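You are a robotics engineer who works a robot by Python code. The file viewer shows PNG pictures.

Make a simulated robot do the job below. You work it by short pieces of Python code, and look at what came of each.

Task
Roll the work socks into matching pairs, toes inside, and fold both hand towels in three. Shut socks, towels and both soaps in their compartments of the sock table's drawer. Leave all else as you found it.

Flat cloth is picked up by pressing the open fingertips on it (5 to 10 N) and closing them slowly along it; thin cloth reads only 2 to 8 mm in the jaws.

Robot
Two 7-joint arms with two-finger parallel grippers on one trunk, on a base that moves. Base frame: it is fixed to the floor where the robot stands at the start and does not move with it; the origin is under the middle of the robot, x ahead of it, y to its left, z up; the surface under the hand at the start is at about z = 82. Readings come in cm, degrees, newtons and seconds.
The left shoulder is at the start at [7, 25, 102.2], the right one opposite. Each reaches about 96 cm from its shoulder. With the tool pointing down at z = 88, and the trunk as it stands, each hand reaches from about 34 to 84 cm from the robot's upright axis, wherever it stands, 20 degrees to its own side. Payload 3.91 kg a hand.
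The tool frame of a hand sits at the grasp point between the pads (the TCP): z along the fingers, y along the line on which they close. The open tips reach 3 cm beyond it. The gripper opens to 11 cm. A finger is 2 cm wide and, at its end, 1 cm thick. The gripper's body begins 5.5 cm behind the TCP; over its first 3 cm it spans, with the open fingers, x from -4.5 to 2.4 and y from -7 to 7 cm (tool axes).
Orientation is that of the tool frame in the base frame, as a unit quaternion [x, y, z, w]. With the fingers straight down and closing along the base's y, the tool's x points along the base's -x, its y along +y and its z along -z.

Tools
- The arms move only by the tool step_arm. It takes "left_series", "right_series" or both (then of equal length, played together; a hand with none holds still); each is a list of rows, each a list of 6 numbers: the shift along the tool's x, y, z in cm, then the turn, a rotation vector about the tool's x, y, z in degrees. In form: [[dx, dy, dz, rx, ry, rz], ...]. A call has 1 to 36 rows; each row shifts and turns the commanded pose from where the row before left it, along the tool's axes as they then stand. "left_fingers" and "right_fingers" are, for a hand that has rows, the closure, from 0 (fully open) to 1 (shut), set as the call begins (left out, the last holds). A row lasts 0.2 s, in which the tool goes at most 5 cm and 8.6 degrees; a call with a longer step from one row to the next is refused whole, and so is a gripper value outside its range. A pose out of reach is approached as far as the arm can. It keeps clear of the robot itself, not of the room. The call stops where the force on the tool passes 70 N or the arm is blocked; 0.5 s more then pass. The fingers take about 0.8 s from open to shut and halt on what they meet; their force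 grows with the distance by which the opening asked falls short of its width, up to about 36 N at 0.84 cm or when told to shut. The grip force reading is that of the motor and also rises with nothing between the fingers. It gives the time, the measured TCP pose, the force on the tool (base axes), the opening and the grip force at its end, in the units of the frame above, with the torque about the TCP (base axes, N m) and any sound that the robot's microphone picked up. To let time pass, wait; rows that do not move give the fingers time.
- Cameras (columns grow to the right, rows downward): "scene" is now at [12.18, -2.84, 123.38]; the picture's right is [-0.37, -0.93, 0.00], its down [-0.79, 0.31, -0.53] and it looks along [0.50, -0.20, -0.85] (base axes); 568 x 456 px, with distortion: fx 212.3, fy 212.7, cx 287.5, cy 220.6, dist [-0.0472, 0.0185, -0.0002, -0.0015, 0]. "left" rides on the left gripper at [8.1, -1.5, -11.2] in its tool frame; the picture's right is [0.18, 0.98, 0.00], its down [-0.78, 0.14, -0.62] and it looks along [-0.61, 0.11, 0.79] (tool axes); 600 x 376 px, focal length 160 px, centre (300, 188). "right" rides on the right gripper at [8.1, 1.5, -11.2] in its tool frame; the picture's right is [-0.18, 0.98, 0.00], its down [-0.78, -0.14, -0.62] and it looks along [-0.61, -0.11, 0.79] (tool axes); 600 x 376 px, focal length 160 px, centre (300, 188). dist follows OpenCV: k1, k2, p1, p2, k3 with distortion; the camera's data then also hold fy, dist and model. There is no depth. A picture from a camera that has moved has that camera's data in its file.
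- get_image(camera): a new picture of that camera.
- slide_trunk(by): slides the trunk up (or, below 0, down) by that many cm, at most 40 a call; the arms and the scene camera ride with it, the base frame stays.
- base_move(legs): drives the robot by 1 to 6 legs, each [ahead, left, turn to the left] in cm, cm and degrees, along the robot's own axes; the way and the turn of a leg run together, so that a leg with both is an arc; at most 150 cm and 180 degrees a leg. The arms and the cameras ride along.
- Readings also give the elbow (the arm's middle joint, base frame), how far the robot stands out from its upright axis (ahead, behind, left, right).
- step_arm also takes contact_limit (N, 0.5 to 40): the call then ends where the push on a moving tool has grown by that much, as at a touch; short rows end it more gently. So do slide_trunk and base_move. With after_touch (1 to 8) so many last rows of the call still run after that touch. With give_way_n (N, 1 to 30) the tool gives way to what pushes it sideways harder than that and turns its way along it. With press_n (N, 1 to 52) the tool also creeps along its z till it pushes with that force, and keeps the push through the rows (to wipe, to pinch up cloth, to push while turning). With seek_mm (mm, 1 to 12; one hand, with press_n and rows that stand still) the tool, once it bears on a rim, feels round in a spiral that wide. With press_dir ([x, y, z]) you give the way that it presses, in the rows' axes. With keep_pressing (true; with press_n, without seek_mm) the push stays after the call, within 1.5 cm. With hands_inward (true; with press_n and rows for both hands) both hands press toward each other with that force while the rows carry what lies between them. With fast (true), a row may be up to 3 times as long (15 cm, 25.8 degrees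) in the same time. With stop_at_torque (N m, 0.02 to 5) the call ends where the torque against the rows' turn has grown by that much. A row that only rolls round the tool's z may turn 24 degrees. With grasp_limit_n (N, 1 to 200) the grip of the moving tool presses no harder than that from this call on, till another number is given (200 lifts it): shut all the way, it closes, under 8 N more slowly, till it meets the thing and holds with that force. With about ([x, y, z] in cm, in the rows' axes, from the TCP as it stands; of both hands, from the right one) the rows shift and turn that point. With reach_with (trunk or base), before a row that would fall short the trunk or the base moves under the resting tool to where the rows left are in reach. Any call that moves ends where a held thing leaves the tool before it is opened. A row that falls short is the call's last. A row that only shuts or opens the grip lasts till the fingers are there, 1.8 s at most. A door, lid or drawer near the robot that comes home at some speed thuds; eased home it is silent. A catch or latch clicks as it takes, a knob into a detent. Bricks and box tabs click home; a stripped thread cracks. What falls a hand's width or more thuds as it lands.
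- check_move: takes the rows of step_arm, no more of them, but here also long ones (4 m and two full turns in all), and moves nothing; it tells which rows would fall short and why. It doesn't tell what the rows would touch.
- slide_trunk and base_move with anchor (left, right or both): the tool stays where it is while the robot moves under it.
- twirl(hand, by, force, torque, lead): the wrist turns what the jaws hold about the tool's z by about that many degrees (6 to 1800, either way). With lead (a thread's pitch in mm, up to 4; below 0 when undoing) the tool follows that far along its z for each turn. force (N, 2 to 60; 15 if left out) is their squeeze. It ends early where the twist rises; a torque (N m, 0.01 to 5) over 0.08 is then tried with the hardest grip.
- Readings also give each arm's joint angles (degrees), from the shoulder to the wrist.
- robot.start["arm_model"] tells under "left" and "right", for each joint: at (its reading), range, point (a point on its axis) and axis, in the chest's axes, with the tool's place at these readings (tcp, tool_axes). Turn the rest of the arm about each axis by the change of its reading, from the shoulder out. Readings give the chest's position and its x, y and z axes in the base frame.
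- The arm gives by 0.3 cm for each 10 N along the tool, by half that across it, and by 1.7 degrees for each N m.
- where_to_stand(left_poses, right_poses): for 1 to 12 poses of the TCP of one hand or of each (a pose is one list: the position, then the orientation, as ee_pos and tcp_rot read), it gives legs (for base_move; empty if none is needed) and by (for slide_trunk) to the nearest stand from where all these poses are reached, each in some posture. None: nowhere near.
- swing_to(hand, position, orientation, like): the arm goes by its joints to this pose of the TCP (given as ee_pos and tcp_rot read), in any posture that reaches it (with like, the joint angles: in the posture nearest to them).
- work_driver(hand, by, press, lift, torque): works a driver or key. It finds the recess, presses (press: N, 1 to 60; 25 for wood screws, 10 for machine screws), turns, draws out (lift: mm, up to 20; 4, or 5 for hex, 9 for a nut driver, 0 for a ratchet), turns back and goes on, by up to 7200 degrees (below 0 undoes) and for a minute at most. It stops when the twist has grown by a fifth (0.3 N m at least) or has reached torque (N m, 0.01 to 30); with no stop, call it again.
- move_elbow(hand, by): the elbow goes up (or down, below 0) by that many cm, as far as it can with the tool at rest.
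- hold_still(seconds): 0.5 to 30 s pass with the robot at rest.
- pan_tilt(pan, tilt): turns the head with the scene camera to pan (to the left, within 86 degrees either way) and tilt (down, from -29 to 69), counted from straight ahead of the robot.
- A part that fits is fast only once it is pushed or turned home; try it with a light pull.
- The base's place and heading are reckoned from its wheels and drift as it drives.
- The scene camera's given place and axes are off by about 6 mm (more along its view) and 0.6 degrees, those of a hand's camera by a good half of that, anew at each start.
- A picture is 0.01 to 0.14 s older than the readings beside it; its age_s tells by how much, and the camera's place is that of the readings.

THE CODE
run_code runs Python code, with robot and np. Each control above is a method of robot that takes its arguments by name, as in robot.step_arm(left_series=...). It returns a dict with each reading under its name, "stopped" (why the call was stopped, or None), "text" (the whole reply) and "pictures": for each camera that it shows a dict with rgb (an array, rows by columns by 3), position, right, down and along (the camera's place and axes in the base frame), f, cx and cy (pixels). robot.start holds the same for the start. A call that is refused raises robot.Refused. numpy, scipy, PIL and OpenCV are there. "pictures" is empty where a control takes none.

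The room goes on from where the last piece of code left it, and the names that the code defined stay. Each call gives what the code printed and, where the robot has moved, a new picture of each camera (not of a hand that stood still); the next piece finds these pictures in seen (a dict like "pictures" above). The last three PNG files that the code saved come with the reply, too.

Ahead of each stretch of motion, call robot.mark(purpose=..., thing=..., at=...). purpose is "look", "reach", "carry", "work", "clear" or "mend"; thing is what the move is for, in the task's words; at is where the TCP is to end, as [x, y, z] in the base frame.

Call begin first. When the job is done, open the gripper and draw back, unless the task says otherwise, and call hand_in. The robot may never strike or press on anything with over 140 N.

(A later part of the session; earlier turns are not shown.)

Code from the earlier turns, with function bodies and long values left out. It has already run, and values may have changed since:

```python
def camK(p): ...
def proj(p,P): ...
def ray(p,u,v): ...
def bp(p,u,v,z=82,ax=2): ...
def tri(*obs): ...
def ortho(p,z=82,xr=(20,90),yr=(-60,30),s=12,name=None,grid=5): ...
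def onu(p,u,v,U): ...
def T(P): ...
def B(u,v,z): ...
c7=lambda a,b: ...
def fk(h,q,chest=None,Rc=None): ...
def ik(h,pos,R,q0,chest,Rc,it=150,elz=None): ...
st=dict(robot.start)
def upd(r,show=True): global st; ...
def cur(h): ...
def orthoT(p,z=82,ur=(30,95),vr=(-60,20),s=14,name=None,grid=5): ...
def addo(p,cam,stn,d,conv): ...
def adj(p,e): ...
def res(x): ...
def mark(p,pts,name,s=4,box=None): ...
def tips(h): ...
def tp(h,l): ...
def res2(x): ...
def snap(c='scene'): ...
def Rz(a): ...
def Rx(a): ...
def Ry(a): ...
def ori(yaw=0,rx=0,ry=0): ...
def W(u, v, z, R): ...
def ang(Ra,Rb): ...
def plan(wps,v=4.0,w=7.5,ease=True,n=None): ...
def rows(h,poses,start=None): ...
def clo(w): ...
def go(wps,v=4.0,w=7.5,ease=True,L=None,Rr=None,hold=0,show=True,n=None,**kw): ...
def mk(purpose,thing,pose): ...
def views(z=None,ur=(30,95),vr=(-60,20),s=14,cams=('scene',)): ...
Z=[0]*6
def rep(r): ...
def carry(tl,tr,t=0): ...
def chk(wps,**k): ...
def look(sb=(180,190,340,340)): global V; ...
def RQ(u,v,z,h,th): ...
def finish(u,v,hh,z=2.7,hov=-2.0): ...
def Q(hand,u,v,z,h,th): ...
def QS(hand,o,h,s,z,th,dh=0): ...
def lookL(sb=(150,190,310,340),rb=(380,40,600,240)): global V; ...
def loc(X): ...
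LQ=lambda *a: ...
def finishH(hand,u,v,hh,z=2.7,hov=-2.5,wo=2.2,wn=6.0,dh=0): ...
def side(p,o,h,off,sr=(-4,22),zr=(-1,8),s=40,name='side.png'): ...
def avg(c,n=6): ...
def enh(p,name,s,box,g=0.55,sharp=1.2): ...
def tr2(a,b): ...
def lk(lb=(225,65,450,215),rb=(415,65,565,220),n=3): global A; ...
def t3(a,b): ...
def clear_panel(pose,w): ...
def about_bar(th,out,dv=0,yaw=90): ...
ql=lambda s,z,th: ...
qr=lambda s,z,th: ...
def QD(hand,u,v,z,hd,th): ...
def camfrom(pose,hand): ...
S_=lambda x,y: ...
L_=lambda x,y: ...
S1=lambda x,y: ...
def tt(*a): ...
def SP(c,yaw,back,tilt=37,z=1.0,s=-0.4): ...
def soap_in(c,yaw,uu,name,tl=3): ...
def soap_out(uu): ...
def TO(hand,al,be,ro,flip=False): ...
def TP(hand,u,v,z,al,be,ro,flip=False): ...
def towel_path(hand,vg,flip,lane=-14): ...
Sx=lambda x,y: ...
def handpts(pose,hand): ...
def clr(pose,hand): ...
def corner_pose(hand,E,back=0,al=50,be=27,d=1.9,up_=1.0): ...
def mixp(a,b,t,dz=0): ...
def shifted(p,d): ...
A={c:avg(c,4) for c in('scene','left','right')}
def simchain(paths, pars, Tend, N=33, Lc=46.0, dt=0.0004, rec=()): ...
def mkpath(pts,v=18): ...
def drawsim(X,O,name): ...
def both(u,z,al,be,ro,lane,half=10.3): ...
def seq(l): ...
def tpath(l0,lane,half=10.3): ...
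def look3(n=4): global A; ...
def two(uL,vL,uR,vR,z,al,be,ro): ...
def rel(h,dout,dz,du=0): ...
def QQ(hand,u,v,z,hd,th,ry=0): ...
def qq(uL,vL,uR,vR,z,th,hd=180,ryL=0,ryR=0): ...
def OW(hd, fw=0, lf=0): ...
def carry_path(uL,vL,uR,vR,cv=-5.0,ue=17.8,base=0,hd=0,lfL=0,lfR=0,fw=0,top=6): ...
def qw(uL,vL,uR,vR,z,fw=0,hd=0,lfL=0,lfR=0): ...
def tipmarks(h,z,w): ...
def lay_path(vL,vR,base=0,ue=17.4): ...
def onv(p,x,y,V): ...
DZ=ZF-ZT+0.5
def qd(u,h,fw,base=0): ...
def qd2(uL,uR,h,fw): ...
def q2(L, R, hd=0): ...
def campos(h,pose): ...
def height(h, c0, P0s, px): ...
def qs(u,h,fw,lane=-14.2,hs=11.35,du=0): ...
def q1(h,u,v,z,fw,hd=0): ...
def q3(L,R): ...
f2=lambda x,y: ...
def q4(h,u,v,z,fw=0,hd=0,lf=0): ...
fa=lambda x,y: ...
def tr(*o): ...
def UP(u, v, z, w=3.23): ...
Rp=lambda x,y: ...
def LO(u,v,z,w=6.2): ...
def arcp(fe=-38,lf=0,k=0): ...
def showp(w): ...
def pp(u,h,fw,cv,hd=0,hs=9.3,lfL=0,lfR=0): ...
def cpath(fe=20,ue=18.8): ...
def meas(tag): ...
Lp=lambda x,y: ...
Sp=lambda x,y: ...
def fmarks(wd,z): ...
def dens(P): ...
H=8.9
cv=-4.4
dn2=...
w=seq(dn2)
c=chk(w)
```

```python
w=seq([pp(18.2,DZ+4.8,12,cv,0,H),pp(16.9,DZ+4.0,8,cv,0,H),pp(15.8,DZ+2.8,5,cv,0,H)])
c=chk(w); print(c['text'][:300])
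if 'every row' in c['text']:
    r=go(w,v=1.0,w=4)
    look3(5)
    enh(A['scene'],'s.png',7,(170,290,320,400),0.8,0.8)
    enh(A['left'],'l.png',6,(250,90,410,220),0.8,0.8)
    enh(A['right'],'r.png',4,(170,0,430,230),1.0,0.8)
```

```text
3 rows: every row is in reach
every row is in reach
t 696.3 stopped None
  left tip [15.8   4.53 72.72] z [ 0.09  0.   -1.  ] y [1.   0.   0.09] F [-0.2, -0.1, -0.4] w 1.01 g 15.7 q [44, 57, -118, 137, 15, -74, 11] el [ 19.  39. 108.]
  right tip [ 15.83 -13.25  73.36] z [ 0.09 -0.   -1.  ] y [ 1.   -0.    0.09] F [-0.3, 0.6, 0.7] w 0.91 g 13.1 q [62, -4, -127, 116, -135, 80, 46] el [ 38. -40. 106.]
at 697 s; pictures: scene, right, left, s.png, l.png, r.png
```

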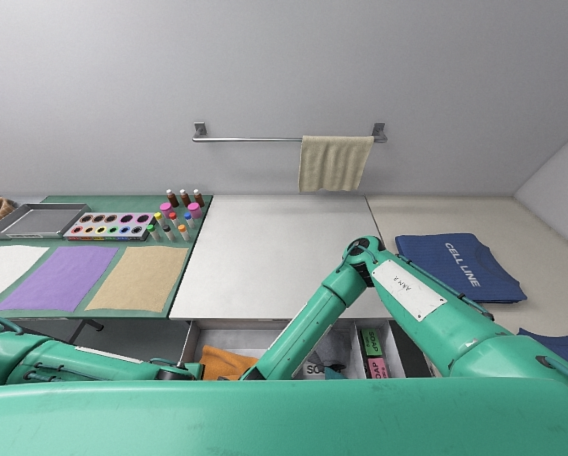

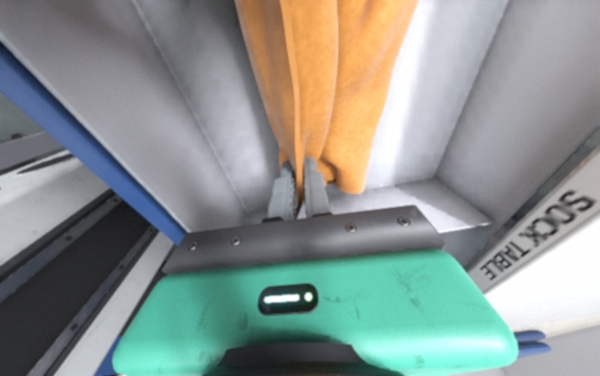

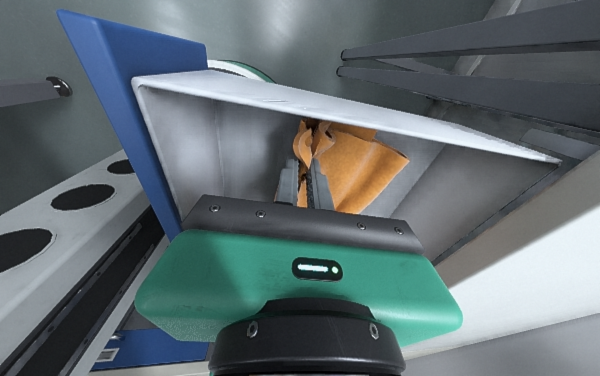

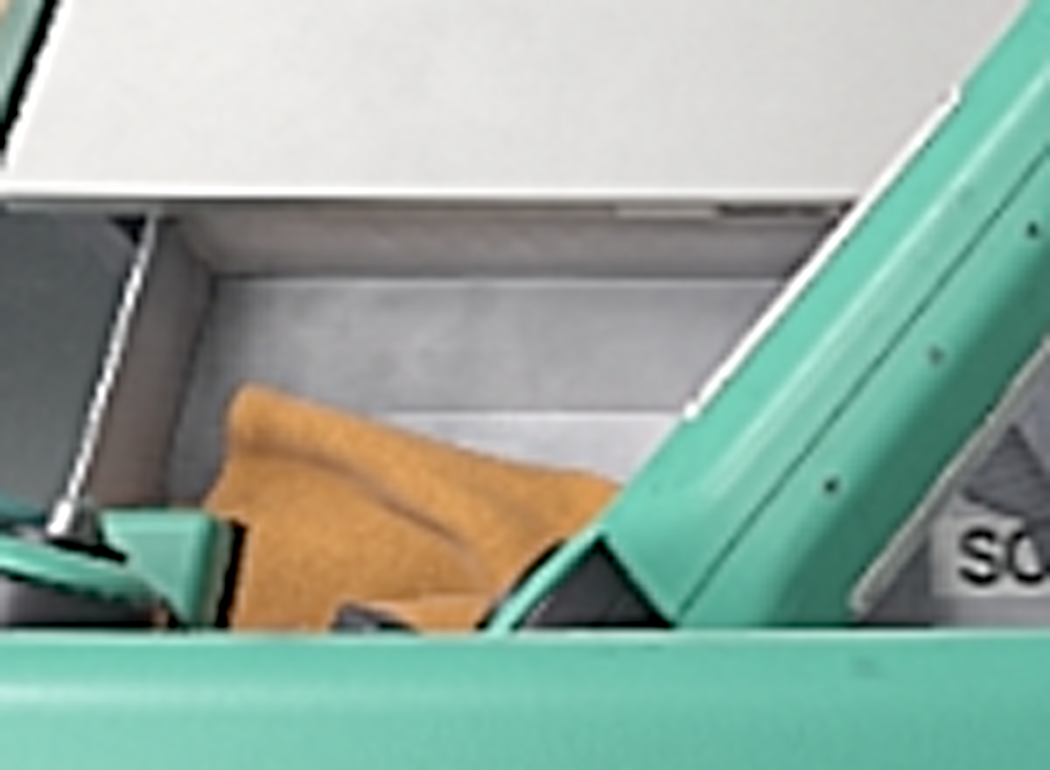

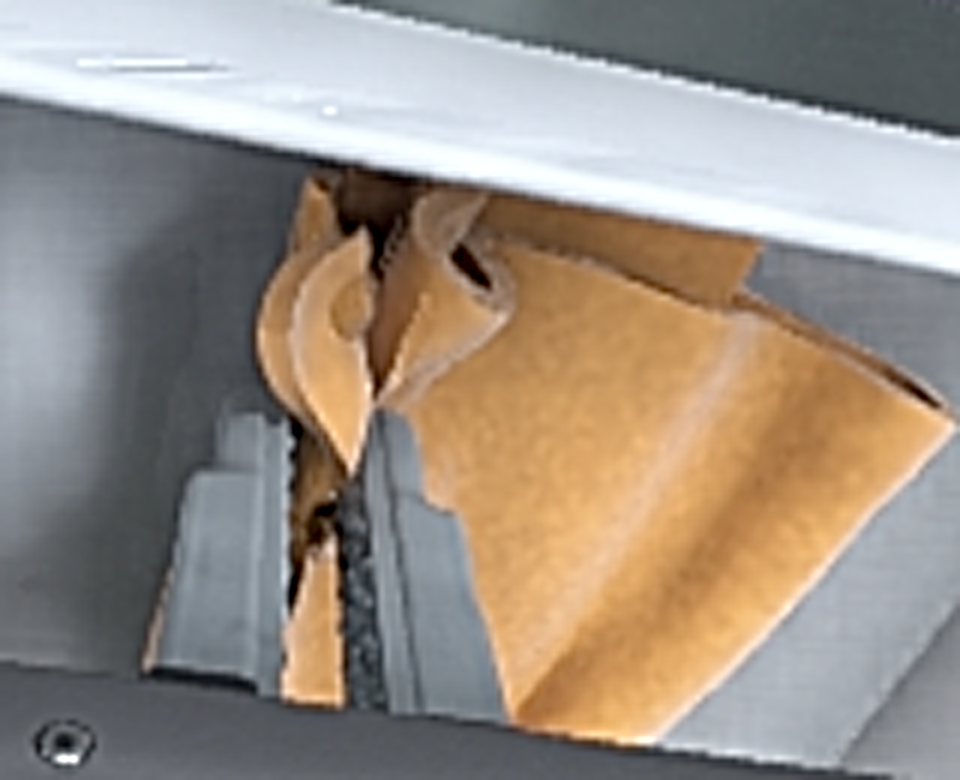

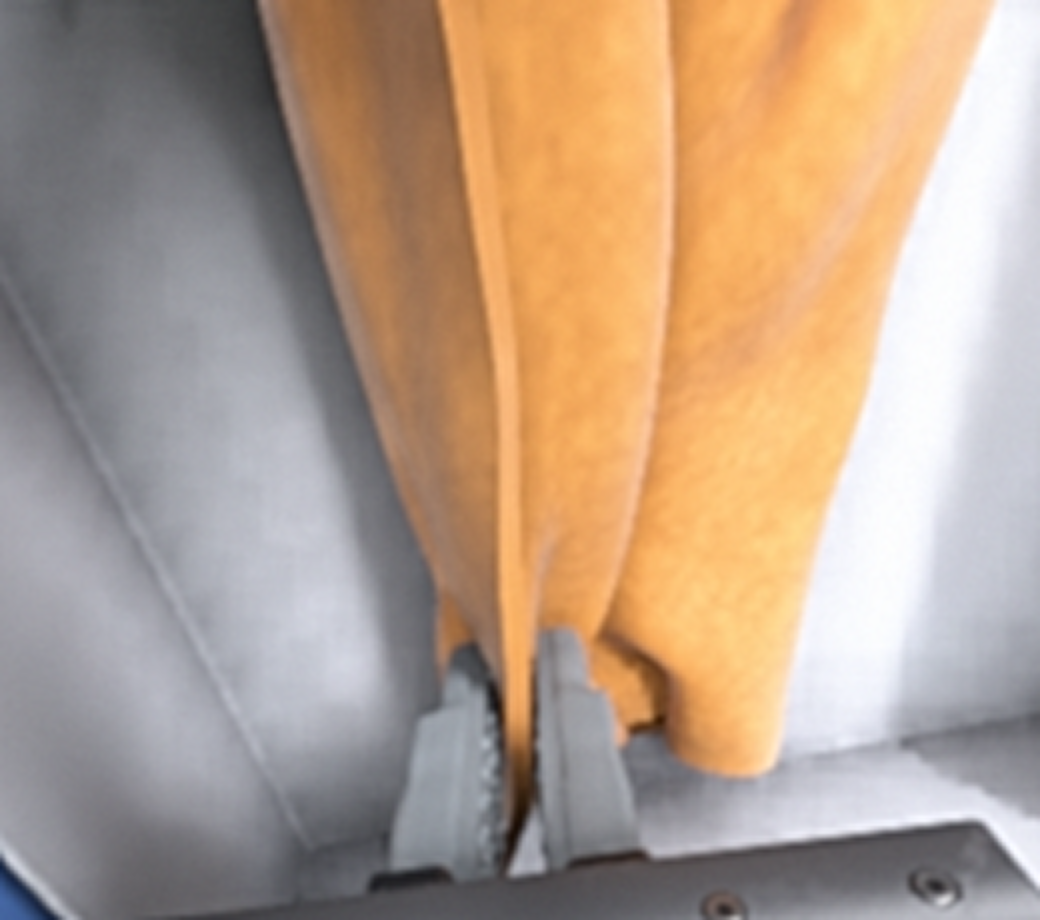

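```python
w=seq([pp(14.0,DZ+2.8,-2,cv,0,H),pp(12.2,DZ+2.9,-5,cv,0,H),pp(13.0,DZ+5.3,-5,cv,0,H),pp(19.5,DZ+7.5,0,cv,0,H)])
c=chk(w); print(c['text'][:300])
if 'every row' in c['text']:
    mk('clear','orange towel',w['right'][-1])
    r=upd(robot.step_arm(left_series=[Z],right_series=[Z],left_fingers=clo(3.6),right_fingers=clo(3.6)),False)
    r=go(w,v=1.4,w=5)
    look3(5)
    enh(A['left'],'l.png',5,(200,70,400,220),0.8,0.8)
    enh(A['right'],'r.png',3,(120,0,450,230),1.0,0.8)
    orthoT(A['right'],71,(6,34),(-22,4),30,'o.png')
```

```text
5 rows: every row is in reach
every row is in reach
t 704.4 stopped None
  left tip [19.49  4.52 77.57] z [-0. -0. -1.] y [ 1.  0. -0.] F [-0.4, 0.6, 0.0] w 3.59 g 0.1 q [53, 60, -113, 140, 33, -74, 3] el [ 20.  40. 112.]
  right tip [ 19.57 -13.27  78.1 ] z [-0. -0. -1.] y [ 1. -0. -0.] F [-0.3, 0.3, 0.5] w 3.63 g 0.0 q [69, 0, -120, 119, -124, 77, 38] el [ 40. -43. 110.]
at 704 s; pictures: scene, right, left, l.png, r.png, o.png
```

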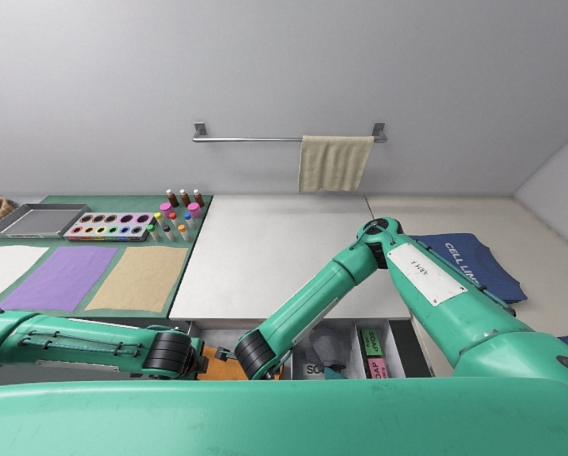

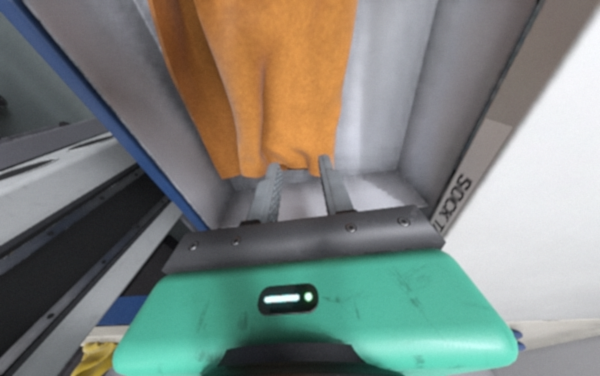

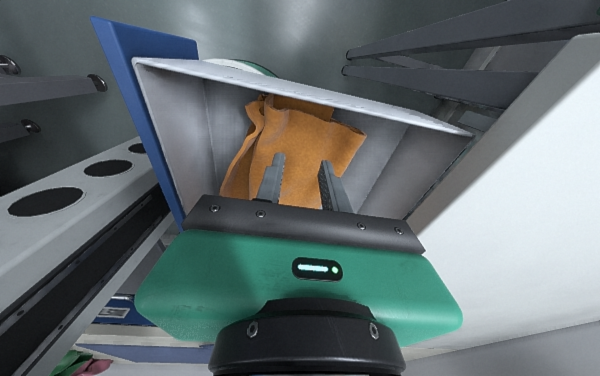

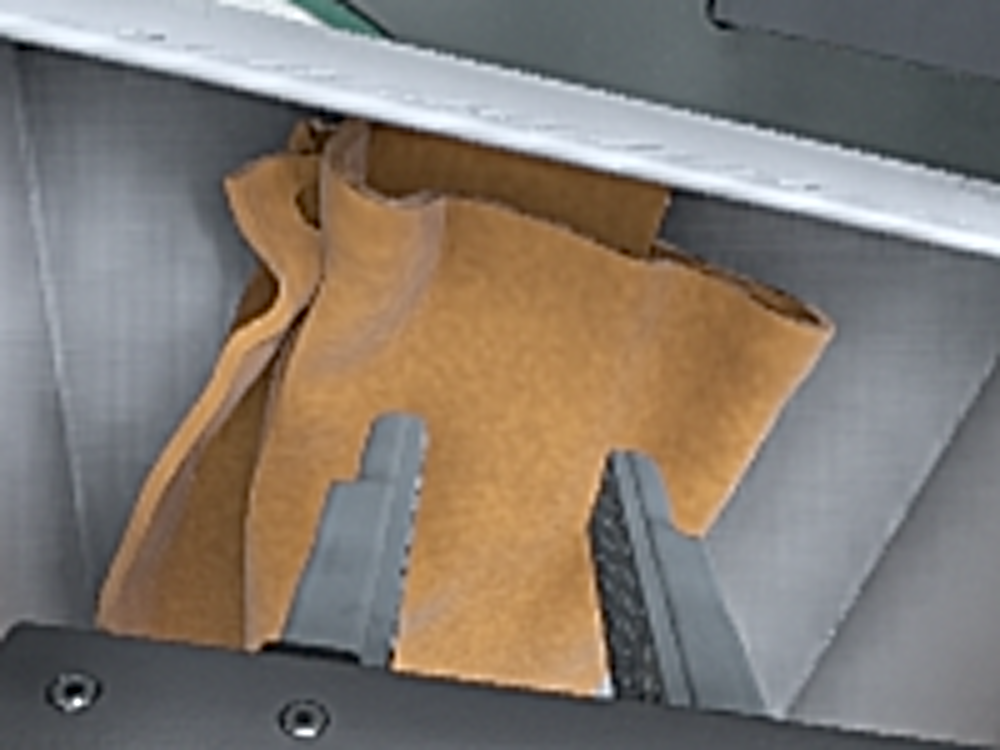

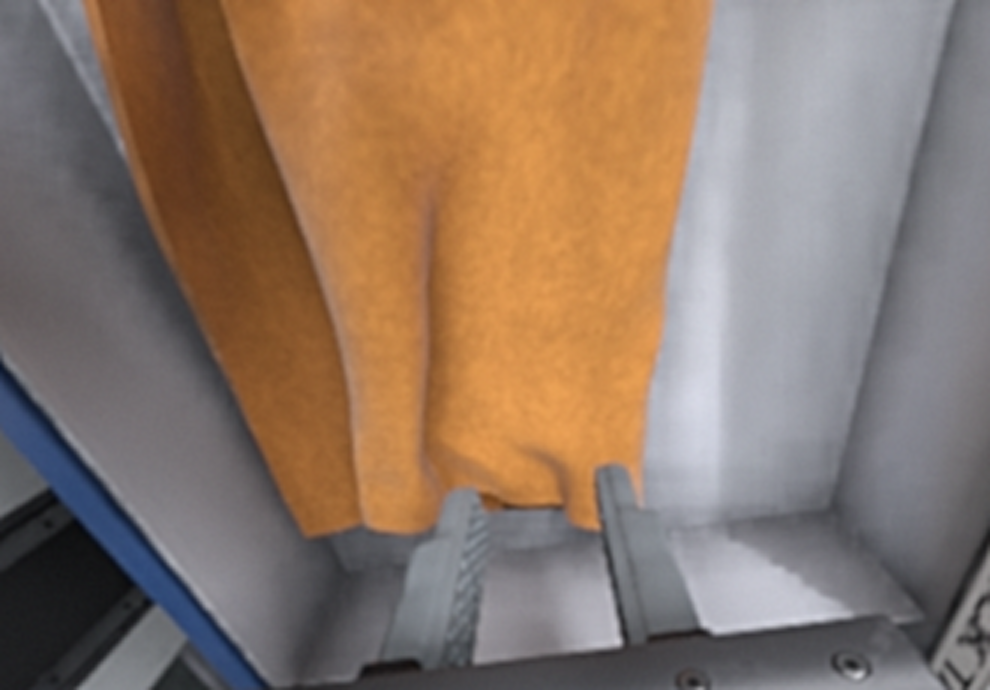

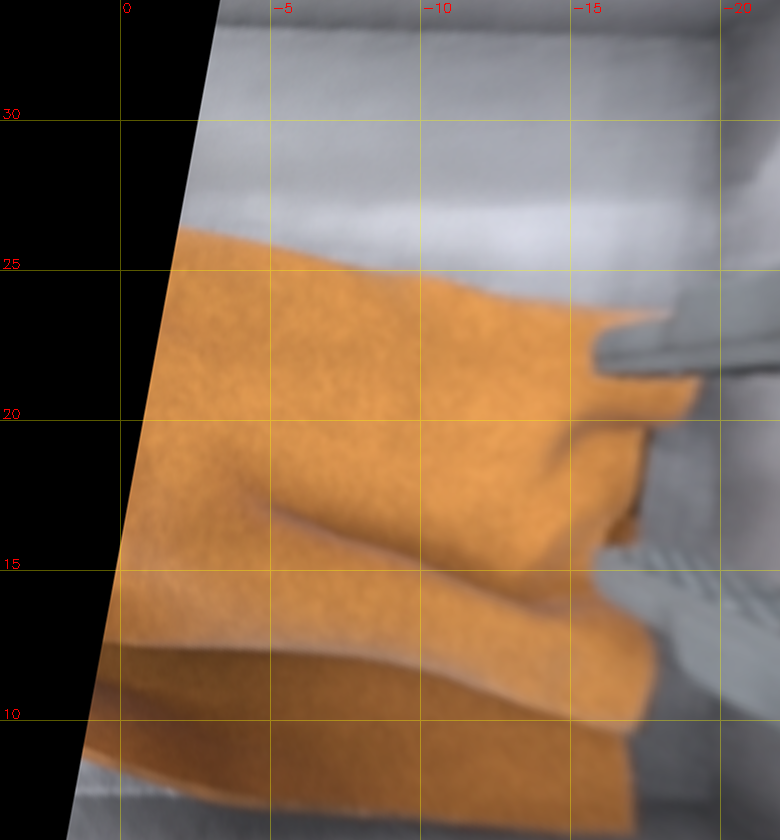

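```python
import inspect
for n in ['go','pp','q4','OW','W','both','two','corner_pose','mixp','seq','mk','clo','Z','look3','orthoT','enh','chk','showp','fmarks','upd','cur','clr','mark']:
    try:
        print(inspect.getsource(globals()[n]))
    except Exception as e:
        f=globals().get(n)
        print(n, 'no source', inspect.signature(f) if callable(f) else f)
look3(3)
```

```text
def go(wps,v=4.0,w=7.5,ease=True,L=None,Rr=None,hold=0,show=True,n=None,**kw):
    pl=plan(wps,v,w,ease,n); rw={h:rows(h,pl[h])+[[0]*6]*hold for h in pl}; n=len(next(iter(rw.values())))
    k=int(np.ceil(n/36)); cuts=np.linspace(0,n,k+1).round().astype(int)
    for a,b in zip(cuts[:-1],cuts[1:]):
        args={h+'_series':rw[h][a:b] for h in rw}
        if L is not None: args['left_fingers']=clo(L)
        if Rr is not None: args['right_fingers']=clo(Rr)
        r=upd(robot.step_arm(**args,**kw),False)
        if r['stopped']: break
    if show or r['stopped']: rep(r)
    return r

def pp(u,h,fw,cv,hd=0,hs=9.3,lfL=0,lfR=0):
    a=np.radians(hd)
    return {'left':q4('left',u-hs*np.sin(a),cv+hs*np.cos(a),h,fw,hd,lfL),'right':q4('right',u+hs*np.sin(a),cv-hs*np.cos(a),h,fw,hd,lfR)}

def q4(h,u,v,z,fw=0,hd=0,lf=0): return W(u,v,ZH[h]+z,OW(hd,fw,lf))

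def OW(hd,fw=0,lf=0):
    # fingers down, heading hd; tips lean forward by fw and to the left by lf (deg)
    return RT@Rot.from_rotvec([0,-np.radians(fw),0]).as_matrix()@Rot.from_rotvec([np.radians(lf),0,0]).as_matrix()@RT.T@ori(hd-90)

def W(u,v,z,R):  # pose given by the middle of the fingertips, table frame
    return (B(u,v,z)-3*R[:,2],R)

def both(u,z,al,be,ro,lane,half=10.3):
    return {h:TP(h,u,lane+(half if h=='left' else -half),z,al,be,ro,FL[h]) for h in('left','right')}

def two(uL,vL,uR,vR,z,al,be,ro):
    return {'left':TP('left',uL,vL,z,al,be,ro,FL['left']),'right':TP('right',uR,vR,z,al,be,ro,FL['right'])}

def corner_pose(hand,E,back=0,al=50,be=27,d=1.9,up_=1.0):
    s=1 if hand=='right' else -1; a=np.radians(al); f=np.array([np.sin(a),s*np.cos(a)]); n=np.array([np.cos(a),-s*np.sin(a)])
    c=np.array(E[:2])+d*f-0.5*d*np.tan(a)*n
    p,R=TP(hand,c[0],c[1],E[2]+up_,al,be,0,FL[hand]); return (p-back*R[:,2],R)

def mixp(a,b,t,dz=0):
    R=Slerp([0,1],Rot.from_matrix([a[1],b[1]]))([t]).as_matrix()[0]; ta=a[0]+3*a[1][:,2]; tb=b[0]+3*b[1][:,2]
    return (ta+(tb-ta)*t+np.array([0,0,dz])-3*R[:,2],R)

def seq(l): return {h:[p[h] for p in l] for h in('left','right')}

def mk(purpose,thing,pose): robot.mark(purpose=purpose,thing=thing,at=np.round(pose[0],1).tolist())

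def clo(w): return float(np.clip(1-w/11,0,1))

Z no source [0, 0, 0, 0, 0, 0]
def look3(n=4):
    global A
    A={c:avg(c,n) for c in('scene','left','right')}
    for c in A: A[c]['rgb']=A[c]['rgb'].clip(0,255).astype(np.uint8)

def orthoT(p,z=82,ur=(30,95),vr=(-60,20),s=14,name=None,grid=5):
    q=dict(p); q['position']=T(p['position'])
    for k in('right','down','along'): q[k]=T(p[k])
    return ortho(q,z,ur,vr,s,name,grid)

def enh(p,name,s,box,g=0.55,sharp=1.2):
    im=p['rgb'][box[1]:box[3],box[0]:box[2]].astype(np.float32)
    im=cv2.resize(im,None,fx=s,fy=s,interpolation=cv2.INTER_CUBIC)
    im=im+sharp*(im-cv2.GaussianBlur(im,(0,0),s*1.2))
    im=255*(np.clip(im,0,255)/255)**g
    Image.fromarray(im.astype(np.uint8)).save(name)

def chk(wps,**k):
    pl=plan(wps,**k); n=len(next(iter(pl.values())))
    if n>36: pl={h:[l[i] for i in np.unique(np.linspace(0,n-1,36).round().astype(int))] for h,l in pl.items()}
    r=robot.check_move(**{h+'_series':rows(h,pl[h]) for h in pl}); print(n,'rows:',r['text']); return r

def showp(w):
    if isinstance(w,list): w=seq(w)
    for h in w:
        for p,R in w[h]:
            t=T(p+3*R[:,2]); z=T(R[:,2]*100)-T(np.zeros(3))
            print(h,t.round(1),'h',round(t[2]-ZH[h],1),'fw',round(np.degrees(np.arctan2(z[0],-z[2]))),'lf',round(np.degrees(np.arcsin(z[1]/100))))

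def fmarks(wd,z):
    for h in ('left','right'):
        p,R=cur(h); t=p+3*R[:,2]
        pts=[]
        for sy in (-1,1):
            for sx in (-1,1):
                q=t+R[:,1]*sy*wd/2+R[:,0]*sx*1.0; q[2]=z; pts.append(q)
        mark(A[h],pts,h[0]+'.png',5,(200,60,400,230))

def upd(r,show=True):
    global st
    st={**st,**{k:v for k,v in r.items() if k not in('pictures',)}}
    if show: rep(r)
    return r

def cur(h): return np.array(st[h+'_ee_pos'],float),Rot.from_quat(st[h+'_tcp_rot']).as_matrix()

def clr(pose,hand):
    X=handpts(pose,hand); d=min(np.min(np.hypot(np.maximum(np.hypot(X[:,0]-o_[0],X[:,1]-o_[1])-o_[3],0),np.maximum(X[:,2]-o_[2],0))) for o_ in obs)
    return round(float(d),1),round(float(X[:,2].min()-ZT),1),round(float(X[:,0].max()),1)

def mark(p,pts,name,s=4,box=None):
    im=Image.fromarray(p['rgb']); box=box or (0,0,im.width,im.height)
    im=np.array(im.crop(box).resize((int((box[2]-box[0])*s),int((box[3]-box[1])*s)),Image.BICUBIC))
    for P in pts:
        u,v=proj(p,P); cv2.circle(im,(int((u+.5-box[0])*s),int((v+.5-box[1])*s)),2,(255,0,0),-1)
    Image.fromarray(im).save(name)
at 704 s; pictures: none, as the robot has not moved
```

```python
enh(A['scene'],'s.png',3,(100,130,480,456),g=0.7)
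enh(A['left'],'l.png',2,(0,0,600,376),g=0.7)
enh(A['right'],'r.png',2,(0,0,600,376),g=0.7)
print(showp({h:[cur(h)] for h in ('left','right')}))
print({k:st[k] for k in st if 'joint' in k or 'force' in k or 'open' in k})
```

```text
left [19.5  4.5 77.6] h -4.4 fw 0 lf 0
right [ 19.6 -13.3  78.1] h -4.4 fw 0 lf 0
None
{'left_ft_force': [-0.4, 0.6, 0.0], 'left_gripper_force': 0.1, 'left_joint angles': [53.2, 59.7, -113.3, 140.0, 33.4, -73.8, 3.4], 'right_ft_force': [-0.3, 0.3, 0.5], 'right_gripper_force': 0.0, 'right_joint angles': [68.9, 0.4, -119.5, 118.7, -123.5, 76.6, 38.0], "left joints allow a turn about the tool's z of": [190.0, -270.0], "right joints allow a turn about the tool's z of": [180.0, -230.0], 'left_mean force': [-0.21, 0.69, -0.36], 'right_mean force': [-0.32, 0.22, 0.58]}
at 704 s; pictures: s.png, l.png, r.png
```

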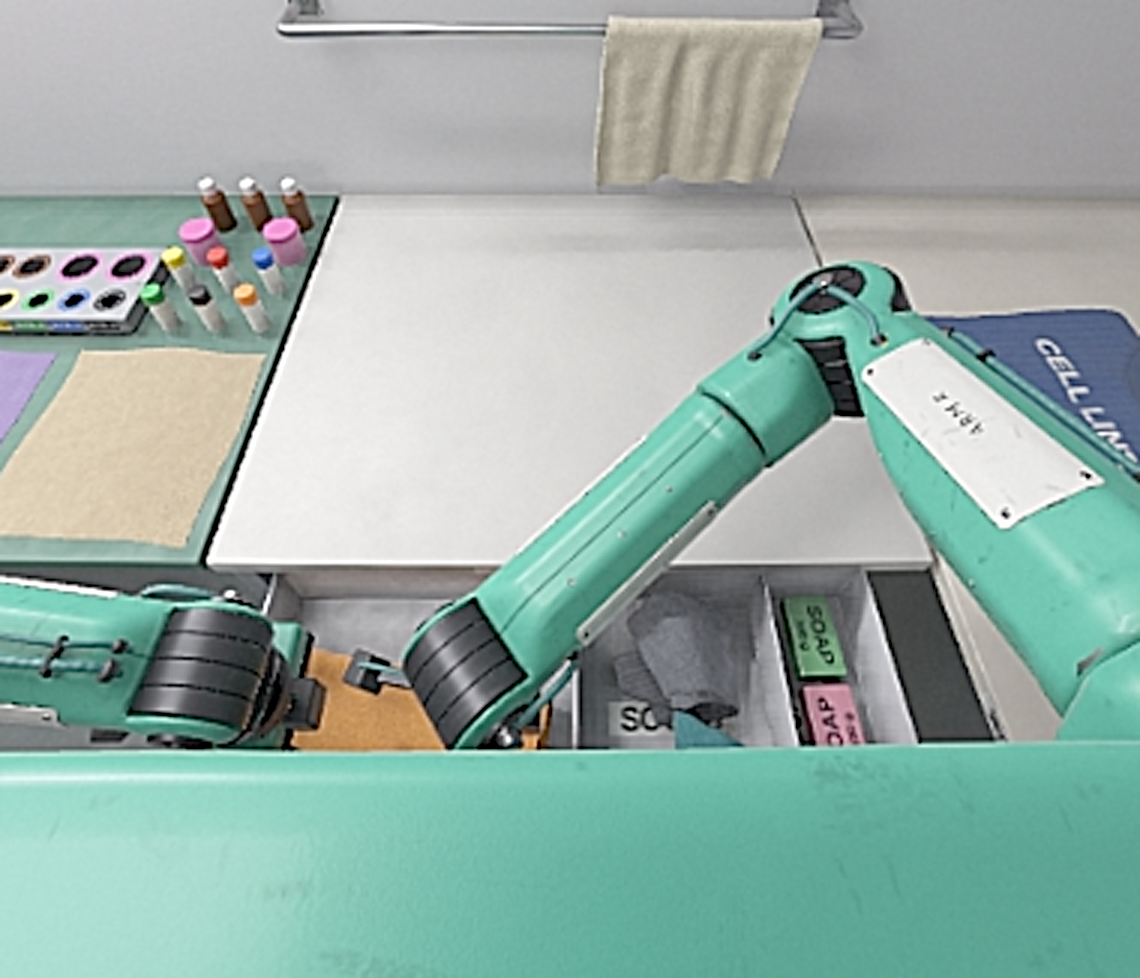

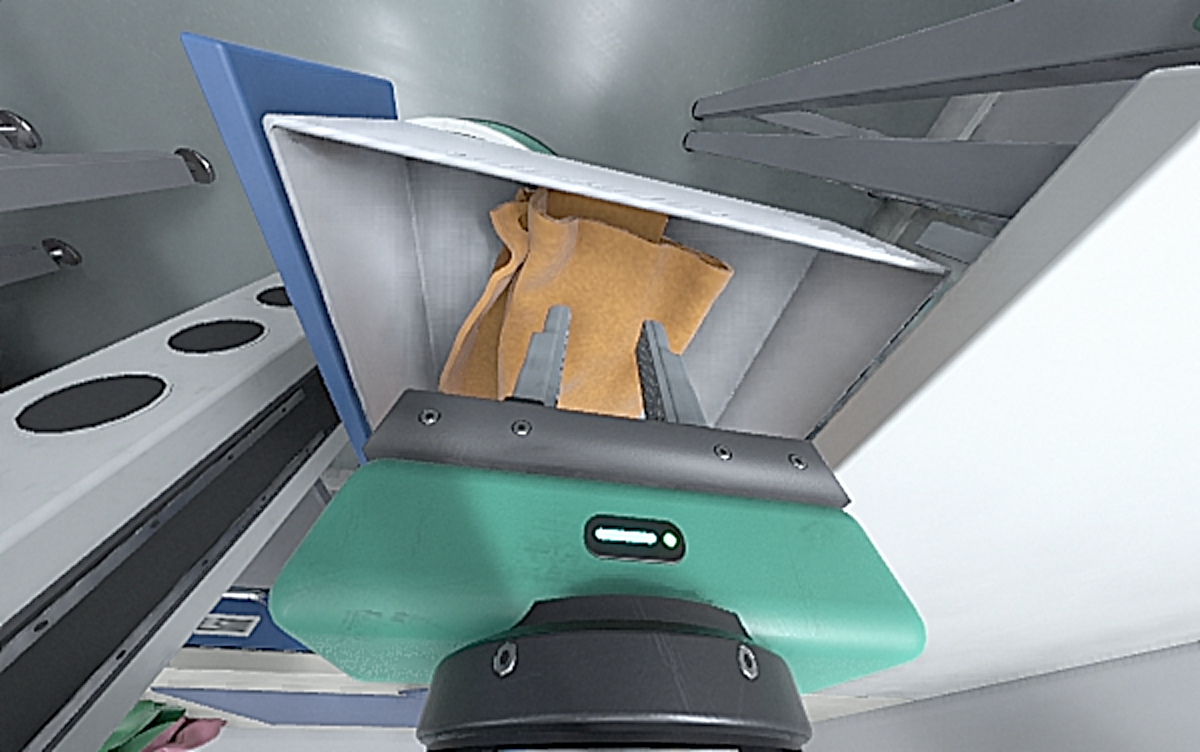

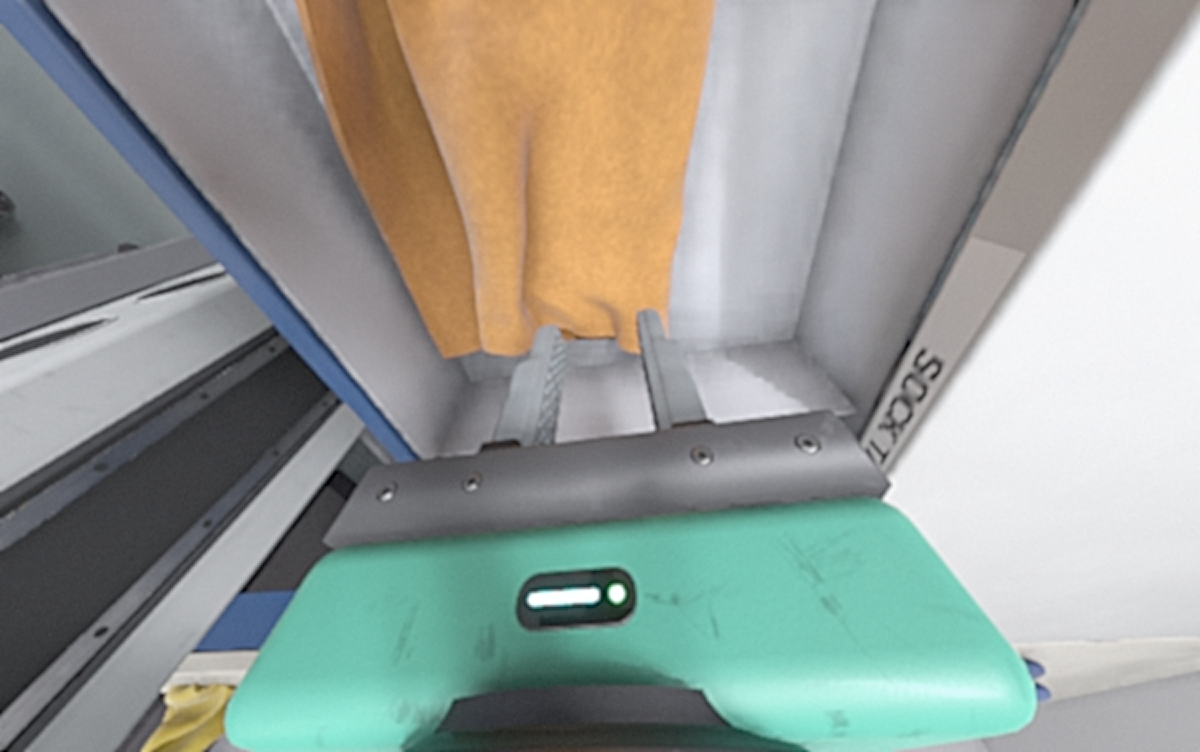

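```python
orthoT(A['left'],70.8,(4,36),(-24,14),28,'l.png')
orthoT(A['right'],70.8,(4,36),(-24,14),28,'r.png')
enh(A['left'],'l2.png',5,(200,70,400,220),g=0.7)
```

```text
at 704 s; pictures: l.png, r.png, l2.png
```

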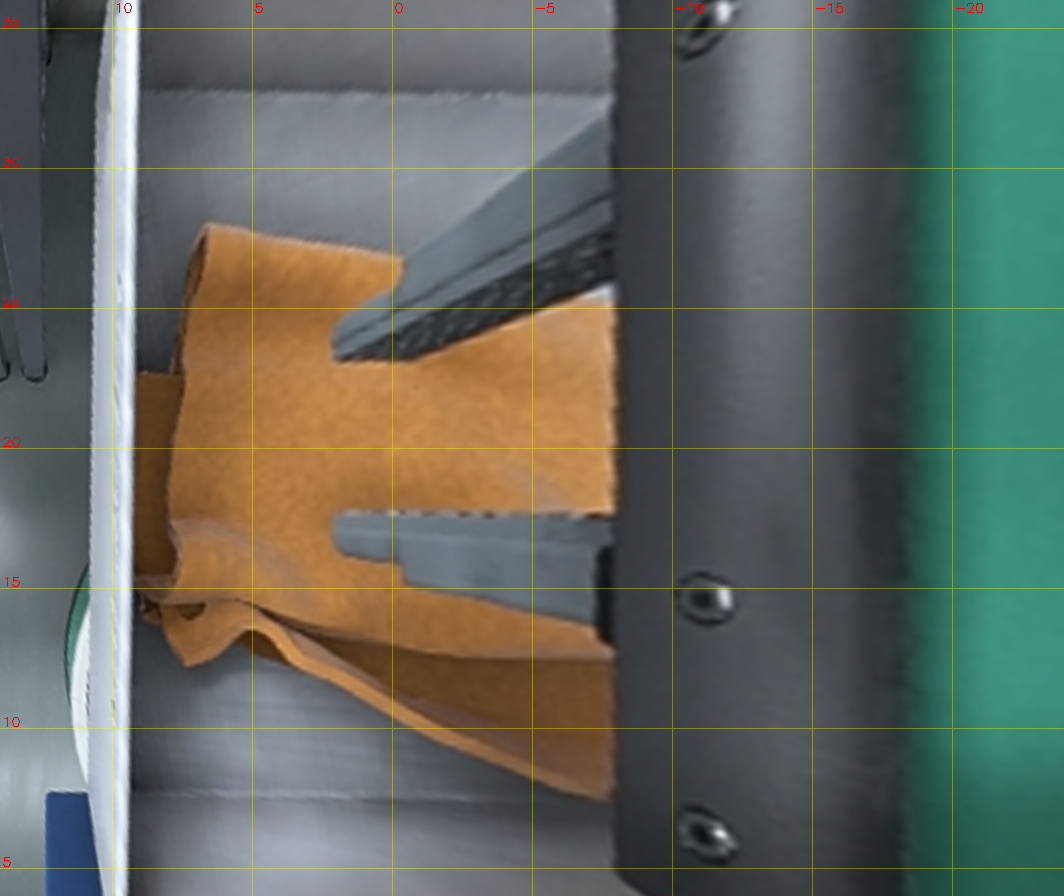

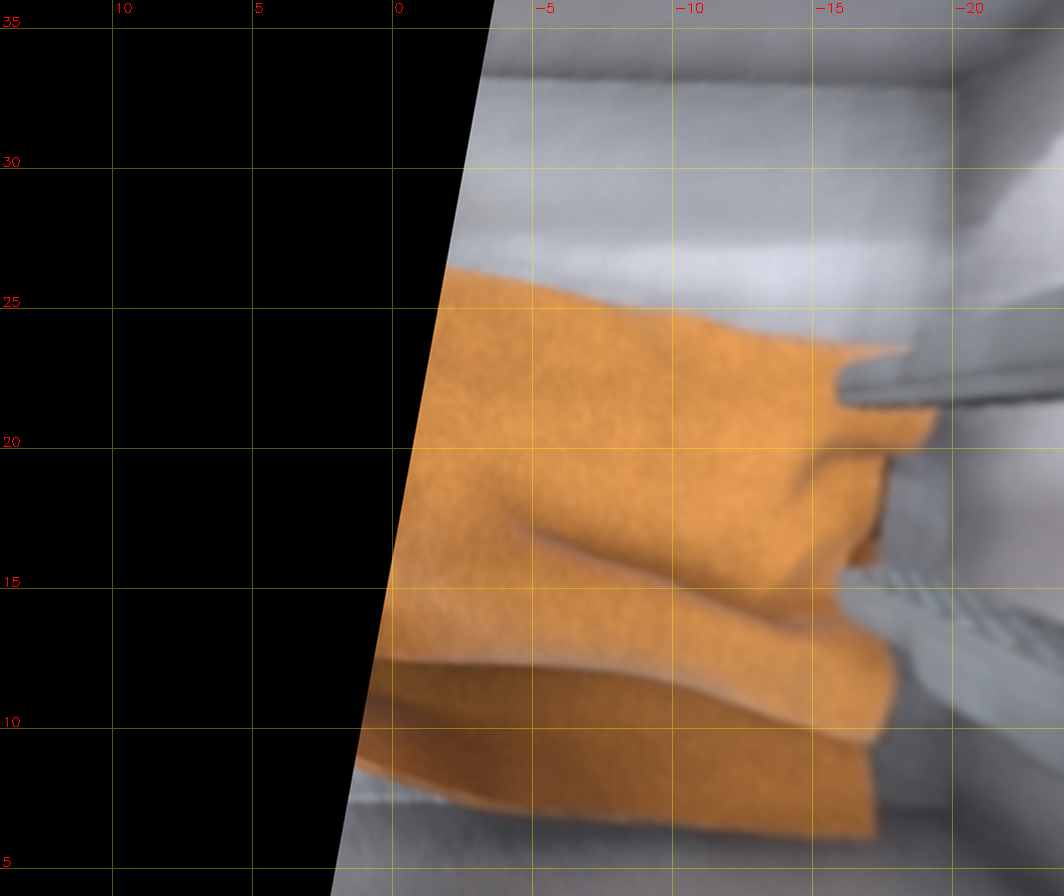

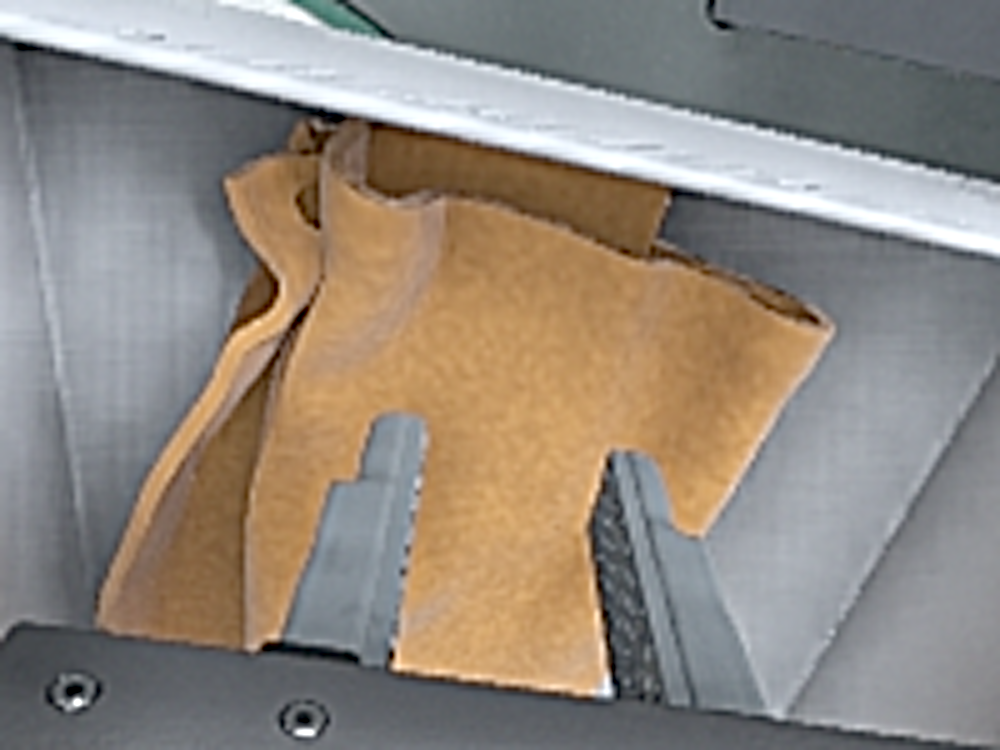

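```python
a={'left':q4('left',20.3,4.2,DZ+1.35,0,-5),'right':q4('right',17.3,-13.3,DZ+1.35,0,-5)}
a0={'left':q4('left',20.2,4.2,DZ+3.5,0,-4),'right':q4('right',17.5,-13.3,DZ+3.5,0,-4)}
b={'left':q4('left',24.2,4.0,DZ+1.35,0,6),'right':q4('right',24.7,-13.7,DZ+1.35,0,6)}
c=chk(seq([a0,a,b]))
mk('mend','orange hand towel',b['right'])
go(seq([a0,a]),v=2.5)
r=upd(robot.step_arm(left_series=[Z]*3,right_series=[Z]*3,press_n=3))
showp({h:[cur(h)] for h in ('left','right')})
```

```text
4 rows: every row is in reach
t 705.6 stopped None
  left tip [20.37  4.21 71.4 ] z [-0.  0. -1.] y [ 1.   -0.09 -0.  ] F [-0.3, 0.0, 1.2] w 3.59 g 0.0 q [51, 55, -116, 130, 30, -68, -1] el [ 22.  38. 109.]
  right tip [ 17.32 -13.35  71.91] z [ 0.01 -0.   -1.  ] y [ 1.   -0.08  0.01] F [-0.1, 0.3, 1.8] w 3.63 g 0.1 q [62, -1, -125, 113, -132, 75, 43] el [ 38. -42. 105.]
t 706.5 stopped None
  left tip [20.36  4.16 71.31] z [-0.  0. -1.] y [ 1.   -0.09 -0.  ] F [0.1, 0.8, 1.5] w 3.59 g 0.0 q [51, 55, -116, 130, 30, -68, -1] el [ 22.  38. 109.]
  right tip [ 17.31 -13.37  71.9 ] z [ 0.01 -0.   -1.  ] y [ 1.   -0.08  0.01] F [-0.1, 0.4, 2.0] w 3.63 g 0.1 q [62, 0, -125, 113, -132, 75, 43] el [ 38. -42. 105.]
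left [20.4  4.2 71.3] h -10.7 fw 0 lf 0
right [ 17.3 -13.4  71.9] h -10.6 fw 0 lf 0
at 706 s; pictures: scene, right, left
```

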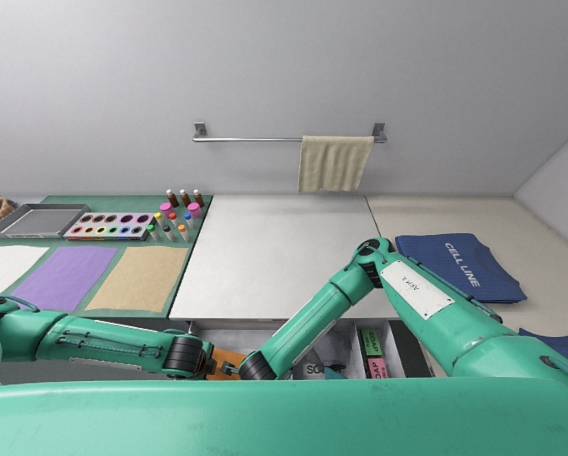

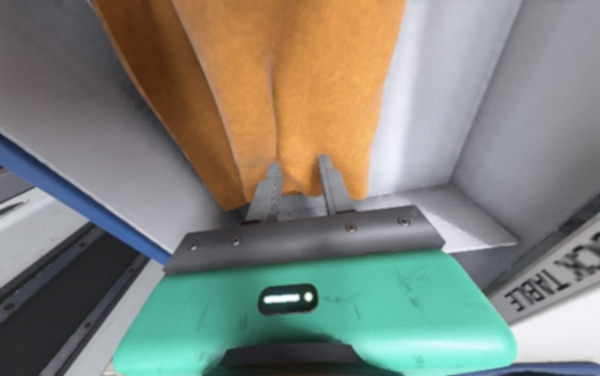

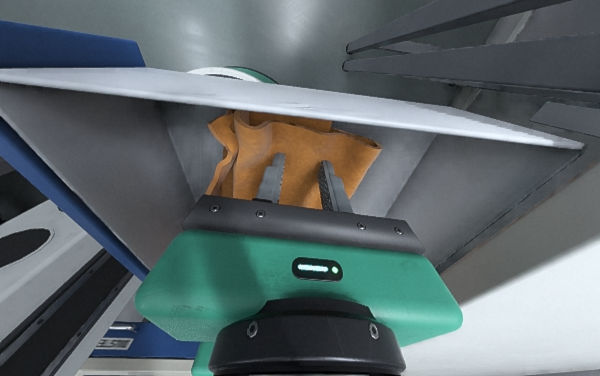

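```python
b={'left':q4('left',24.2,4.0,DZ+1.25,0,6),'right':q4('right',24.7,-13.7,DZ+1.3,0,6)}
go(seq([b]),v=1.0,w=2,press_n=3)
look3(3)
orthoT(A['left'],70.8,(4,36),(-24,14),24,'l.png')
orthoT(A['right'],70.8,(4,36),(-24,14),24,'r.png')
```

```text
t 708.6 stopped None
  left tip [24.21  4.   71.18] z [ 0.01 -0.01 -1.  ] y [1.   0.1  0.01] F [-1.4, 1.2, 2.7] w 3.61 g 0.6 q [51, 54, -111, 127, 36, -67, 5] el [ 22.  37. 109.]
  right tip [ 24.62 -13.71  71.83] z [-0.01 -0.   -1.  ] y [ 0.99  0.1  -0.01] F [-1.0, 0.3, 2.9] w 3.63 g 0.1 q [68, 2, -124, 108, -124, 67, 23] el [ 40. -44. 109.]
at 709 s; pictures: scene, right, left, l.png, r.png
```

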